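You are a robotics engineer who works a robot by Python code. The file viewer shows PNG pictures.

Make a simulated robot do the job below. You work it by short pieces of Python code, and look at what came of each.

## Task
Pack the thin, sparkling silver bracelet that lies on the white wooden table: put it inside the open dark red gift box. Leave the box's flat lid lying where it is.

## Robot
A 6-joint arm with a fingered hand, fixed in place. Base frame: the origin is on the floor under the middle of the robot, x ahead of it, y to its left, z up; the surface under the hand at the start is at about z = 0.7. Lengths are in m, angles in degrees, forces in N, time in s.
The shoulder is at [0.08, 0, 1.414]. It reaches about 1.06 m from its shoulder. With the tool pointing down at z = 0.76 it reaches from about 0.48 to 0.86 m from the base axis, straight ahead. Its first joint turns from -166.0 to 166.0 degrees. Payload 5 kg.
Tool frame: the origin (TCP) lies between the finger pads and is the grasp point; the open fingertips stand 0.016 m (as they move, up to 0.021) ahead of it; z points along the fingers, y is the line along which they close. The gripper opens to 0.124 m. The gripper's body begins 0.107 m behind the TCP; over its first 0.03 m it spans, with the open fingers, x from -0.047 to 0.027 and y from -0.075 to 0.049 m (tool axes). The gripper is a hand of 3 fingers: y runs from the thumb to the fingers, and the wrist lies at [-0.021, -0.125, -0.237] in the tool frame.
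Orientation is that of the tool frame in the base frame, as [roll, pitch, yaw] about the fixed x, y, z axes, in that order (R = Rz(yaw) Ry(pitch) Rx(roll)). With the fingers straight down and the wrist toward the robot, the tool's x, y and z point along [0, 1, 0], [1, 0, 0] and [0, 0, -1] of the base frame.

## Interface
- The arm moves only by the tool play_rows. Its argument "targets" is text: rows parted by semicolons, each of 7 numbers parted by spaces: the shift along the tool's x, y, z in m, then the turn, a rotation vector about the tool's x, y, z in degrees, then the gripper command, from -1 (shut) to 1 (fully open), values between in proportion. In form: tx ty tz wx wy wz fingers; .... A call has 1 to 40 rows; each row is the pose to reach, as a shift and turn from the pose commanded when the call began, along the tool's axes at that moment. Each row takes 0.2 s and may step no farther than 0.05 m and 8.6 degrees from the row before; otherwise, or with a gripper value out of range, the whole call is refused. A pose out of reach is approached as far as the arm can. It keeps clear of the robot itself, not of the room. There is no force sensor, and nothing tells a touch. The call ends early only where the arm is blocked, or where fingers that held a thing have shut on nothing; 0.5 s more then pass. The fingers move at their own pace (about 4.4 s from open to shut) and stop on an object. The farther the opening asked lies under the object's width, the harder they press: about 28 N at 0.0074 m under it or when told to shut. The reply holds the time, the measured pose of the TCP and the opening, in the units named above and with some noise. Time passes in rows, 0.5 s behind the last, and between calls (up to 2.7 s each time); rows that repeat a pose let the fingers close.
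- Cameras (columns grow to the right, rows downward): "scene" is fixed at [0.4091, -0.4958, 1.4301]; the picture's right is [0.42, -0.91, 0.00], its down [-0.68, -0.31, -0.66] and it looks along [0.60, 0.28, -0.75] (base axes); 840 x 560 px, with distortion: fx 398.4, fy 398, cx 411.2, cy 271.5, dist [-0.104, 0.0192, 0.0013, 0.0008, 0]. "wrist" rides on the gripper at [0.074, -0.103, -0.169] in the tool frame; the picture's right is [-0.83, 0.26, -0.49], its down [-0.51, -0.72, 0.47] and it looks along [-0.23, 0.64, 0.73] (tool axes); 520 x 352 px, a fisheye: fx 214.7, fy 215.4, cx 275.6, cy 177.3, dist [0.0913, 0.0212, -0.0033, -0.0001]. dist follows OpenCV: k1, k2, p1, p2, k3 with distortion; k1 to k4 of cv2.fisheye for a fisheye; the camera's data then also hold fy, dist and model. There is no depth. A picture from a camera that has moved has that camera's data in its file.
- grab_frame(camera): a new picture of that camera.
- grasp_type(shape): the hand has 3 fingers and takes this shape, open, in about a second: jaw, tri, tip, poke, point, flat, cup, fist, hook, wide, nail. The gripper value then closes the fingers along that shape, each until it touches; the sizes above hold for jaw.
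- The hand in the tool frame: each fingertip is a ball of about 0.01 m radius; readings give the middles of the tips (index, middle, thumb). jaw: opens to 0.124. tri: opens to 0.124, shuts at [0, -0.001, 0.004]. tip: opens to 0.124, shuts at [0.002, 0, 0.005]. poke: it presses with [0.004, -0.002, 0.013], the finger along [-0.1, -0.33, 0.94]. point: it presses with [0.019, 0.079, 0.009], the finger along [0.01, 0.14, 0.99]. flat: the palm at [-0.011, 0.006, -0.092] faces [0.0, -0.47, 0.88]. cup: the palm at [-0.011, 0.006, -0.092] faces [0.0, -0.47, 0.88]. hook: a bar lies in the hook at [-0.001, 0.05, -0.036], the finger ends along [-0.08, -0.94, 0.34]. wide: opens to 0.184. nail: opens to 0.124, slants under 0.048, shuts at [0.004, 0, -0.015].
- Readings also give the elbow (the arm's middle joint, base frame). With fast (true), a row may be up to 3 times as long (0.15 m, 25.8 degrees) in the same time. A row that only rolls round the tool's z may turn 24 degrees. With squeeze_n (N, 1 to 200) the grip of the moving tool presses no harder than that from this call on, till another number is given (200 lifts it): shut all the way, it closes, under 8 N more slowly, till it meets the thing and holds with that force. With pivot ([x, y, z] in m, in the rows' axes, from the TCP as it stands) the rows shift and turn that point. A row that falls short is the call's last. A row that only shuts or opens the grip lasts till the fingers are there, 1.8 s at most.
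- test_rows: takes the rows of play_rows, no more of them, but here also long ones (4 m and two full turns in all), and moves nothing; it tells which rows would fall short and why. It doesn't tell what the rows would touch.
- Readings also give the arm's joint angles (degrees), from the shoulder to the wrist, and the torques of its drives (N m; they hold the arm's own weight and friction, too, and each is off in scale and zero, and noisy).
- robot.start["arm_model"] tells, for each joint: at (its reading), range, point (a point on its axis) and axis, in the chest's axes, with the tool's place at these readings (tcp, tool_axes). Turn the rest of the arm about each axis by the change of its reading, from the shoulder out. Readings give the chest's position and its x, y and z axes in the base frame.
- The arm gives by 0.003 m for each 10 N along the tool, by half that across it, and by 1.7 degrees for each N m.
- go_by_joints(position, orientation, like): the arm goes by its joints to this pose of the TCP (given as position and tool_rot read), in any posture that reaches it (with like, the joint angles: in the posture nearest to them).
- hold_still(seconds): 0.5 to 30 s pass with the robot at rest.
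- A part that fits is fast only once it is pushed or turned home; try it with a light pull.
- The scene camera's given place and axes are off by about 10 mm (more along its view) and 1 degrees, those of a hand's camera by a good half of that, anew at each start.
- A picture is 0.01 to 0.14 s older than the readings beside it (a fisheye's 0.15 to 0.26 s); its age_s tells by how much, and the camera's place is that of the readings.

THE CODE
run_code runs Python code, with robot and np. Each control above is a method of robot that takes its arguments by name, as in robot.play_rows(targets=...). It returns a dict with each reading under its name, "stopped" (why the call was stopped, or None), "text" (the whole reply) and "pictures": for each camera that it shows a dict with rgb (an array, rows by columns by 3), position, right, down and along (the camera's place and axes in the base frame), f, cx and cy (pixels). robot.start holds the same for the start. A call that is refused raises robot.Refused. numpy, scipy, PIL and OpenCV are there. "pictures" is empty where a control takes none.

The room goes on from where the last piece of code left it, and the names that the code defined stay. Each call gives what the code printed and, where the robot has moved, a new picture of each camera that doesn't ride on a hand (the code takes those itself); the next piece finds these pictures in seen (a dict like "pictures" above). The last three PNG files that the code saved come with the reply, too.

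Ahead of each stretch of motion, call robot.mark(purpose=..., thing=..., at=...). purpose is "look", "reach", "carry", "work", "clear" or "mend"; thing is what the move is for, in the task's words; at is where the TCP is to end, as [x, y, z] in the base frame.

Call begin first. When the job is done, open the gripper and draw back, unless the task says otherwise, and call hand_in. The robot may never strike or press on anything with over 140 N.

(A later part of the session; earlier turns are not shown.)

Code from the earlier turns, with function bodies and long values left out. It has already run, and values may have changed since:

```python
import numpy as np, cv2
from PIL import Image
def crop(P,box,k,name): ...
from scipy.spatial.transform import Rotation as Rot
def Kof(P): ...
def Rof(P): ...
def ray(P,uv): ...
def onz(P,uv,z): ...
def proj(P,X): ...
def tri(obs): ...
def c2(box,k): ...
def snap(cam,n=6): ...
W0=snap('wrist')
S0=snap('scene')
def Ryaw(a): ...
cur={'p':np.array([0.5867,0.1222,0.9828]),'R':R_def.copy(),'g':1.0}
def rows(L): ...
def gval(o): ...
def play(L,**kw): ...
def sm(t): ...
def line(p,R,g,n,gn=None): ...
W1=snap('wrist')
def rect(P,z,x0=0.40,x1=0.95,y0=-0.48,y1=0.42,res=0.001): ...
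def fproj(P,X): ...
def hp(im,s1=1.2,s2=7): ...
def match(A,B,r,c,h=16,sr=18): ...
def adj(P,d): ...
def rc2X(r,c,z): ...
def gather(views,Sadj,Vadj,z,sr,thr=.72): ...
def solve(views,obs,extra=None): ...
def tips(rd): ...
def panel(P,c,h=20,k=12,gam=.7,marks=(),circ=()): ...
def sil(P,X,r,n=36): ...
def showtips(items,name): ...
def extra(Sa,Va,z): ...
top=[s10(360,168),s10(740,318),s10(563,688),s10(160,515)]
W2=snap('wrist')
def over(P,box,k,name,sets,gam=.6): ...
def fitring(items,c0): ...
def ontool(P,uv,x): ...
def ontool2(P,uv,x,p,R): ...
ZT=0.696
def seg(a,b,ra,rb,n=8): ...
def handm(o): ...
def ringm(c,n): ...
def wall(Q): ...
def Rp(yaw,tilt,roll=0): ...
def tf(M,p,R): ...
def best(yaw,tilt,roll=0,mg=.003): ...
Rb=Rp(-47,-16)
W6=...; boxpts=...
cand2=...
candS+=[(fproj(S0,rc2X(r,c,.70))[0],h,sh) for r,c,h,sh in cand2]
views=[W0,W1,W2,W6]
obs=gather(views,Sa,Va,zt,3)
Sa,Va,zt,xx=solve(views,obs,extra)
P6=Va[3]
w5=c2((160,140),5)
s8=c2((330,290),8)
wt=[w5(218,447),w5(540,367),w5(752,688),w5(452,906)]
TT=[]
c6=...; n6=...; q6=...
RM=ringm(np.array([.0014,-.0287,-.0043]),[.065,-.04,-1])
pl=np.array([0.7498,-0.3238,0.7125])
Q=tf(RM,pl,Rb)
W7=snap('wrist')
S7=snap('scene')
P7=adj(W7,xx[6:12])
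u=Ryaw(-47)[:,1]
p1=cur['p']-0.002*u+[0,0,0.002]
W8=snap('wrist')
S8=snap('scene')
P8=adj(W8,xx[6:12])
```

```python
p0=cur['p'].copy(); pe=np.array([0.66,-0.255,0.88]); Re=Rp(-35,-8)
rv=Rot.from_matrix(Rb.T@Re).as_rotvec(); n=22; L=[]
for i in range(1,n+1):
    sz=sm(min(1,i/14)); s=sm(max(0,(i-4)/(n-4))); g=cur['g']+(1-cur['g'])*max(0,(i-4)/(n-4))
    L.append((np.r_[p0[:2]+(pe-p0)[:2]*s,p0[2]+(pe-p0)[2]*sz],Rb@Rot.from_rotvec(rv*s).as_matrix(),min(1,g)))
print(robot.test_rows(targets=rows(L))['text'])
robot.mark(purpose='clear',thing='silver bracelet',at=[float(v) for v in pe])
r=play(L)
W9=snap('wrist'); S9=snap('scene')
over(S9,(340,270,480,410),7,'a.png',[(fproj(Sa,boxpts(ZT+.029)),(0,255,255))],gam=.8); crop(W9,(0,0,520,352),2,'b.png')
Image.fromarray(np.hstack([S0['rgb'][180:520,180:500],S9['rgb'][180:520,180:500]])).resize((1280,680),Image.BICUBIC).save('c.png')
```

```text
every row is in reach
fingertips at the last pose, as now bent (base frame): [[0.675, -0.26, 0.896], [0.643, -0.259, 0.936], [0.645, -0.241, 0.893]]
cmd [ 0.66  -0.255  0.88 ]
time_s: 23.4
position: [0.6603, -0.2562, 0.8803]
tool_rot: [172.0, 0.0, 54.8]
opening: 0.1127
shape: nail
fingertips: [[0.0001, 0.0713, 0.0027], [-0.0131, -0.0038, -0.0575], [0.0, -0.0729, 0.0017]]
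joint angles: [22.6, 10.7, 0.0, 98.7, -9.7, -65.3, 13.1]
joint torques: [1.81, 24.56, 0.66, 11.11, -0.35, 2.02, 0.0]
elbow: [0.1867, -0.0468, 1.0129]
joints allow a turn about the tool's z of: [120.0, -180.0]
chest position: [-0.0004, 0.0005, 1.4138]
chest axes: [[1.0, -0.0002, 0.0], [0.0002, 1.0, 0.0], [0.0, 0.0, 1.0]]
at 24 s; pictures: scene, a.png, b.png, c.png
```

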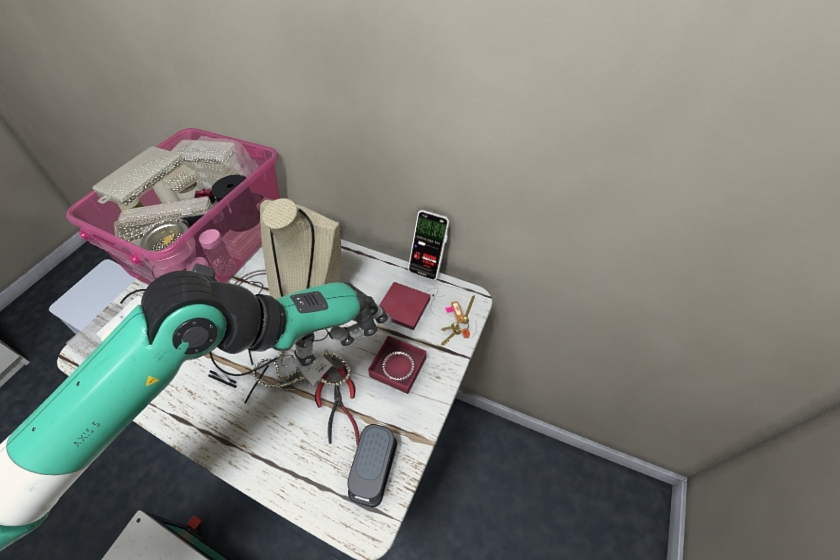

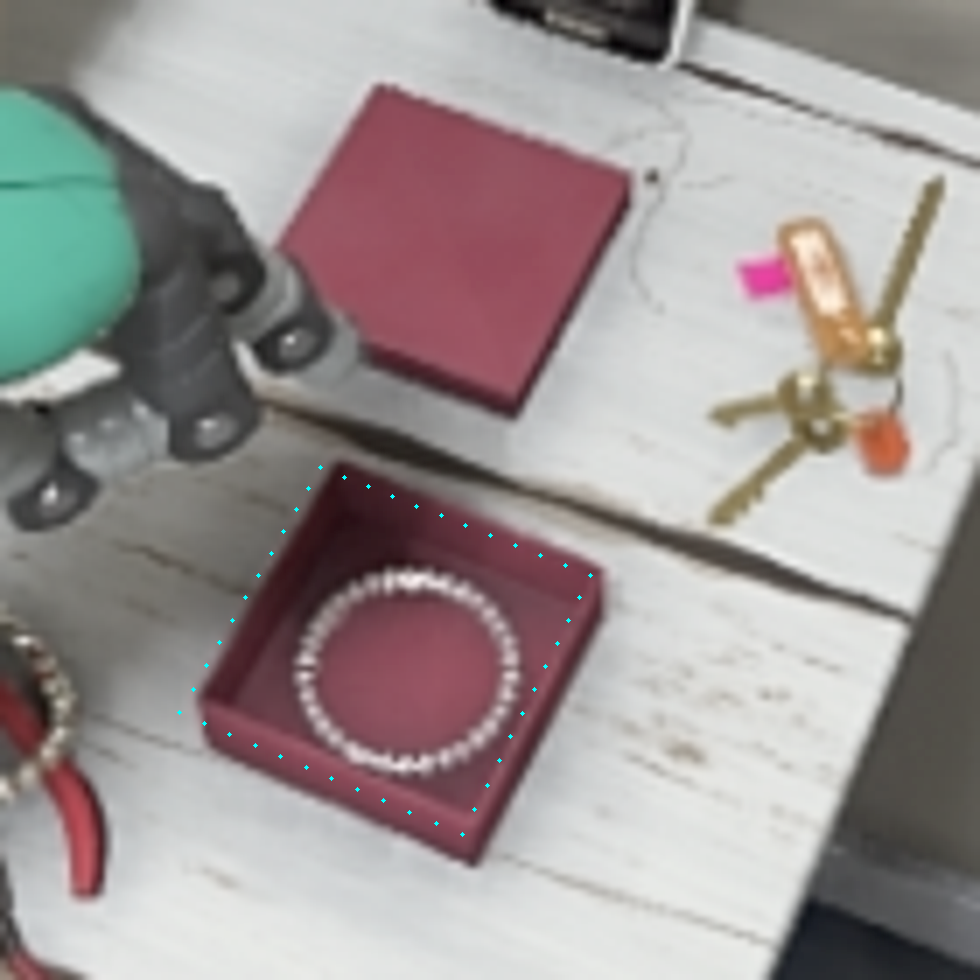

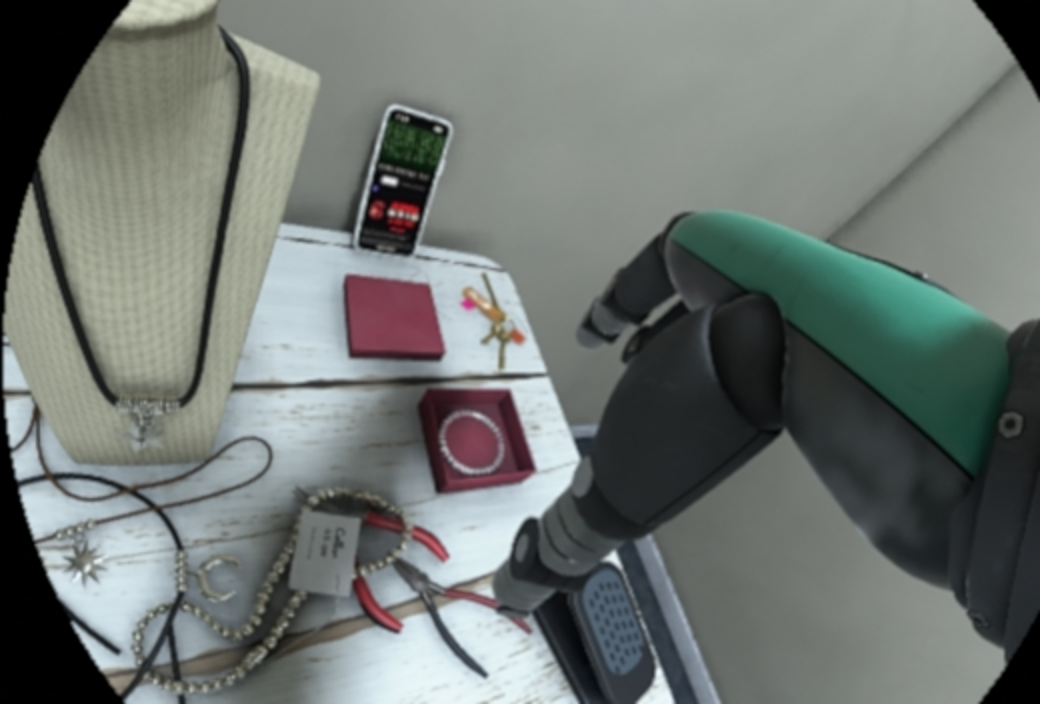

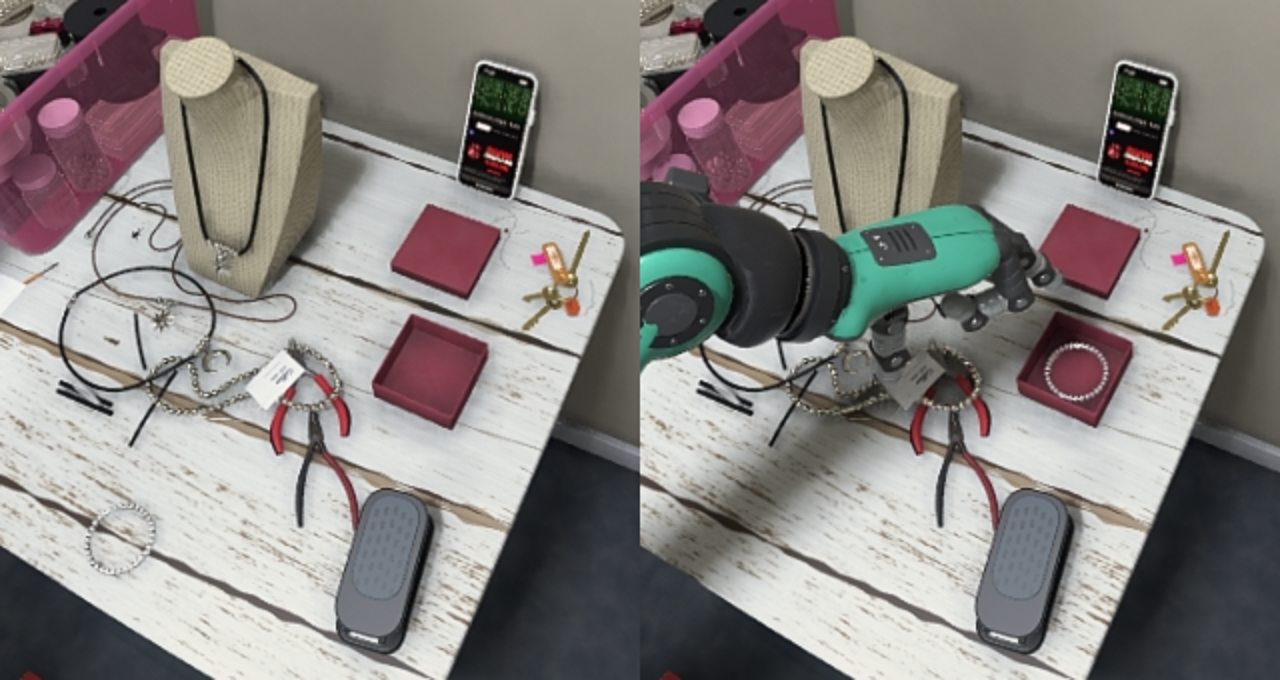

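Request:
hand_in()

```text
Handed in.
```

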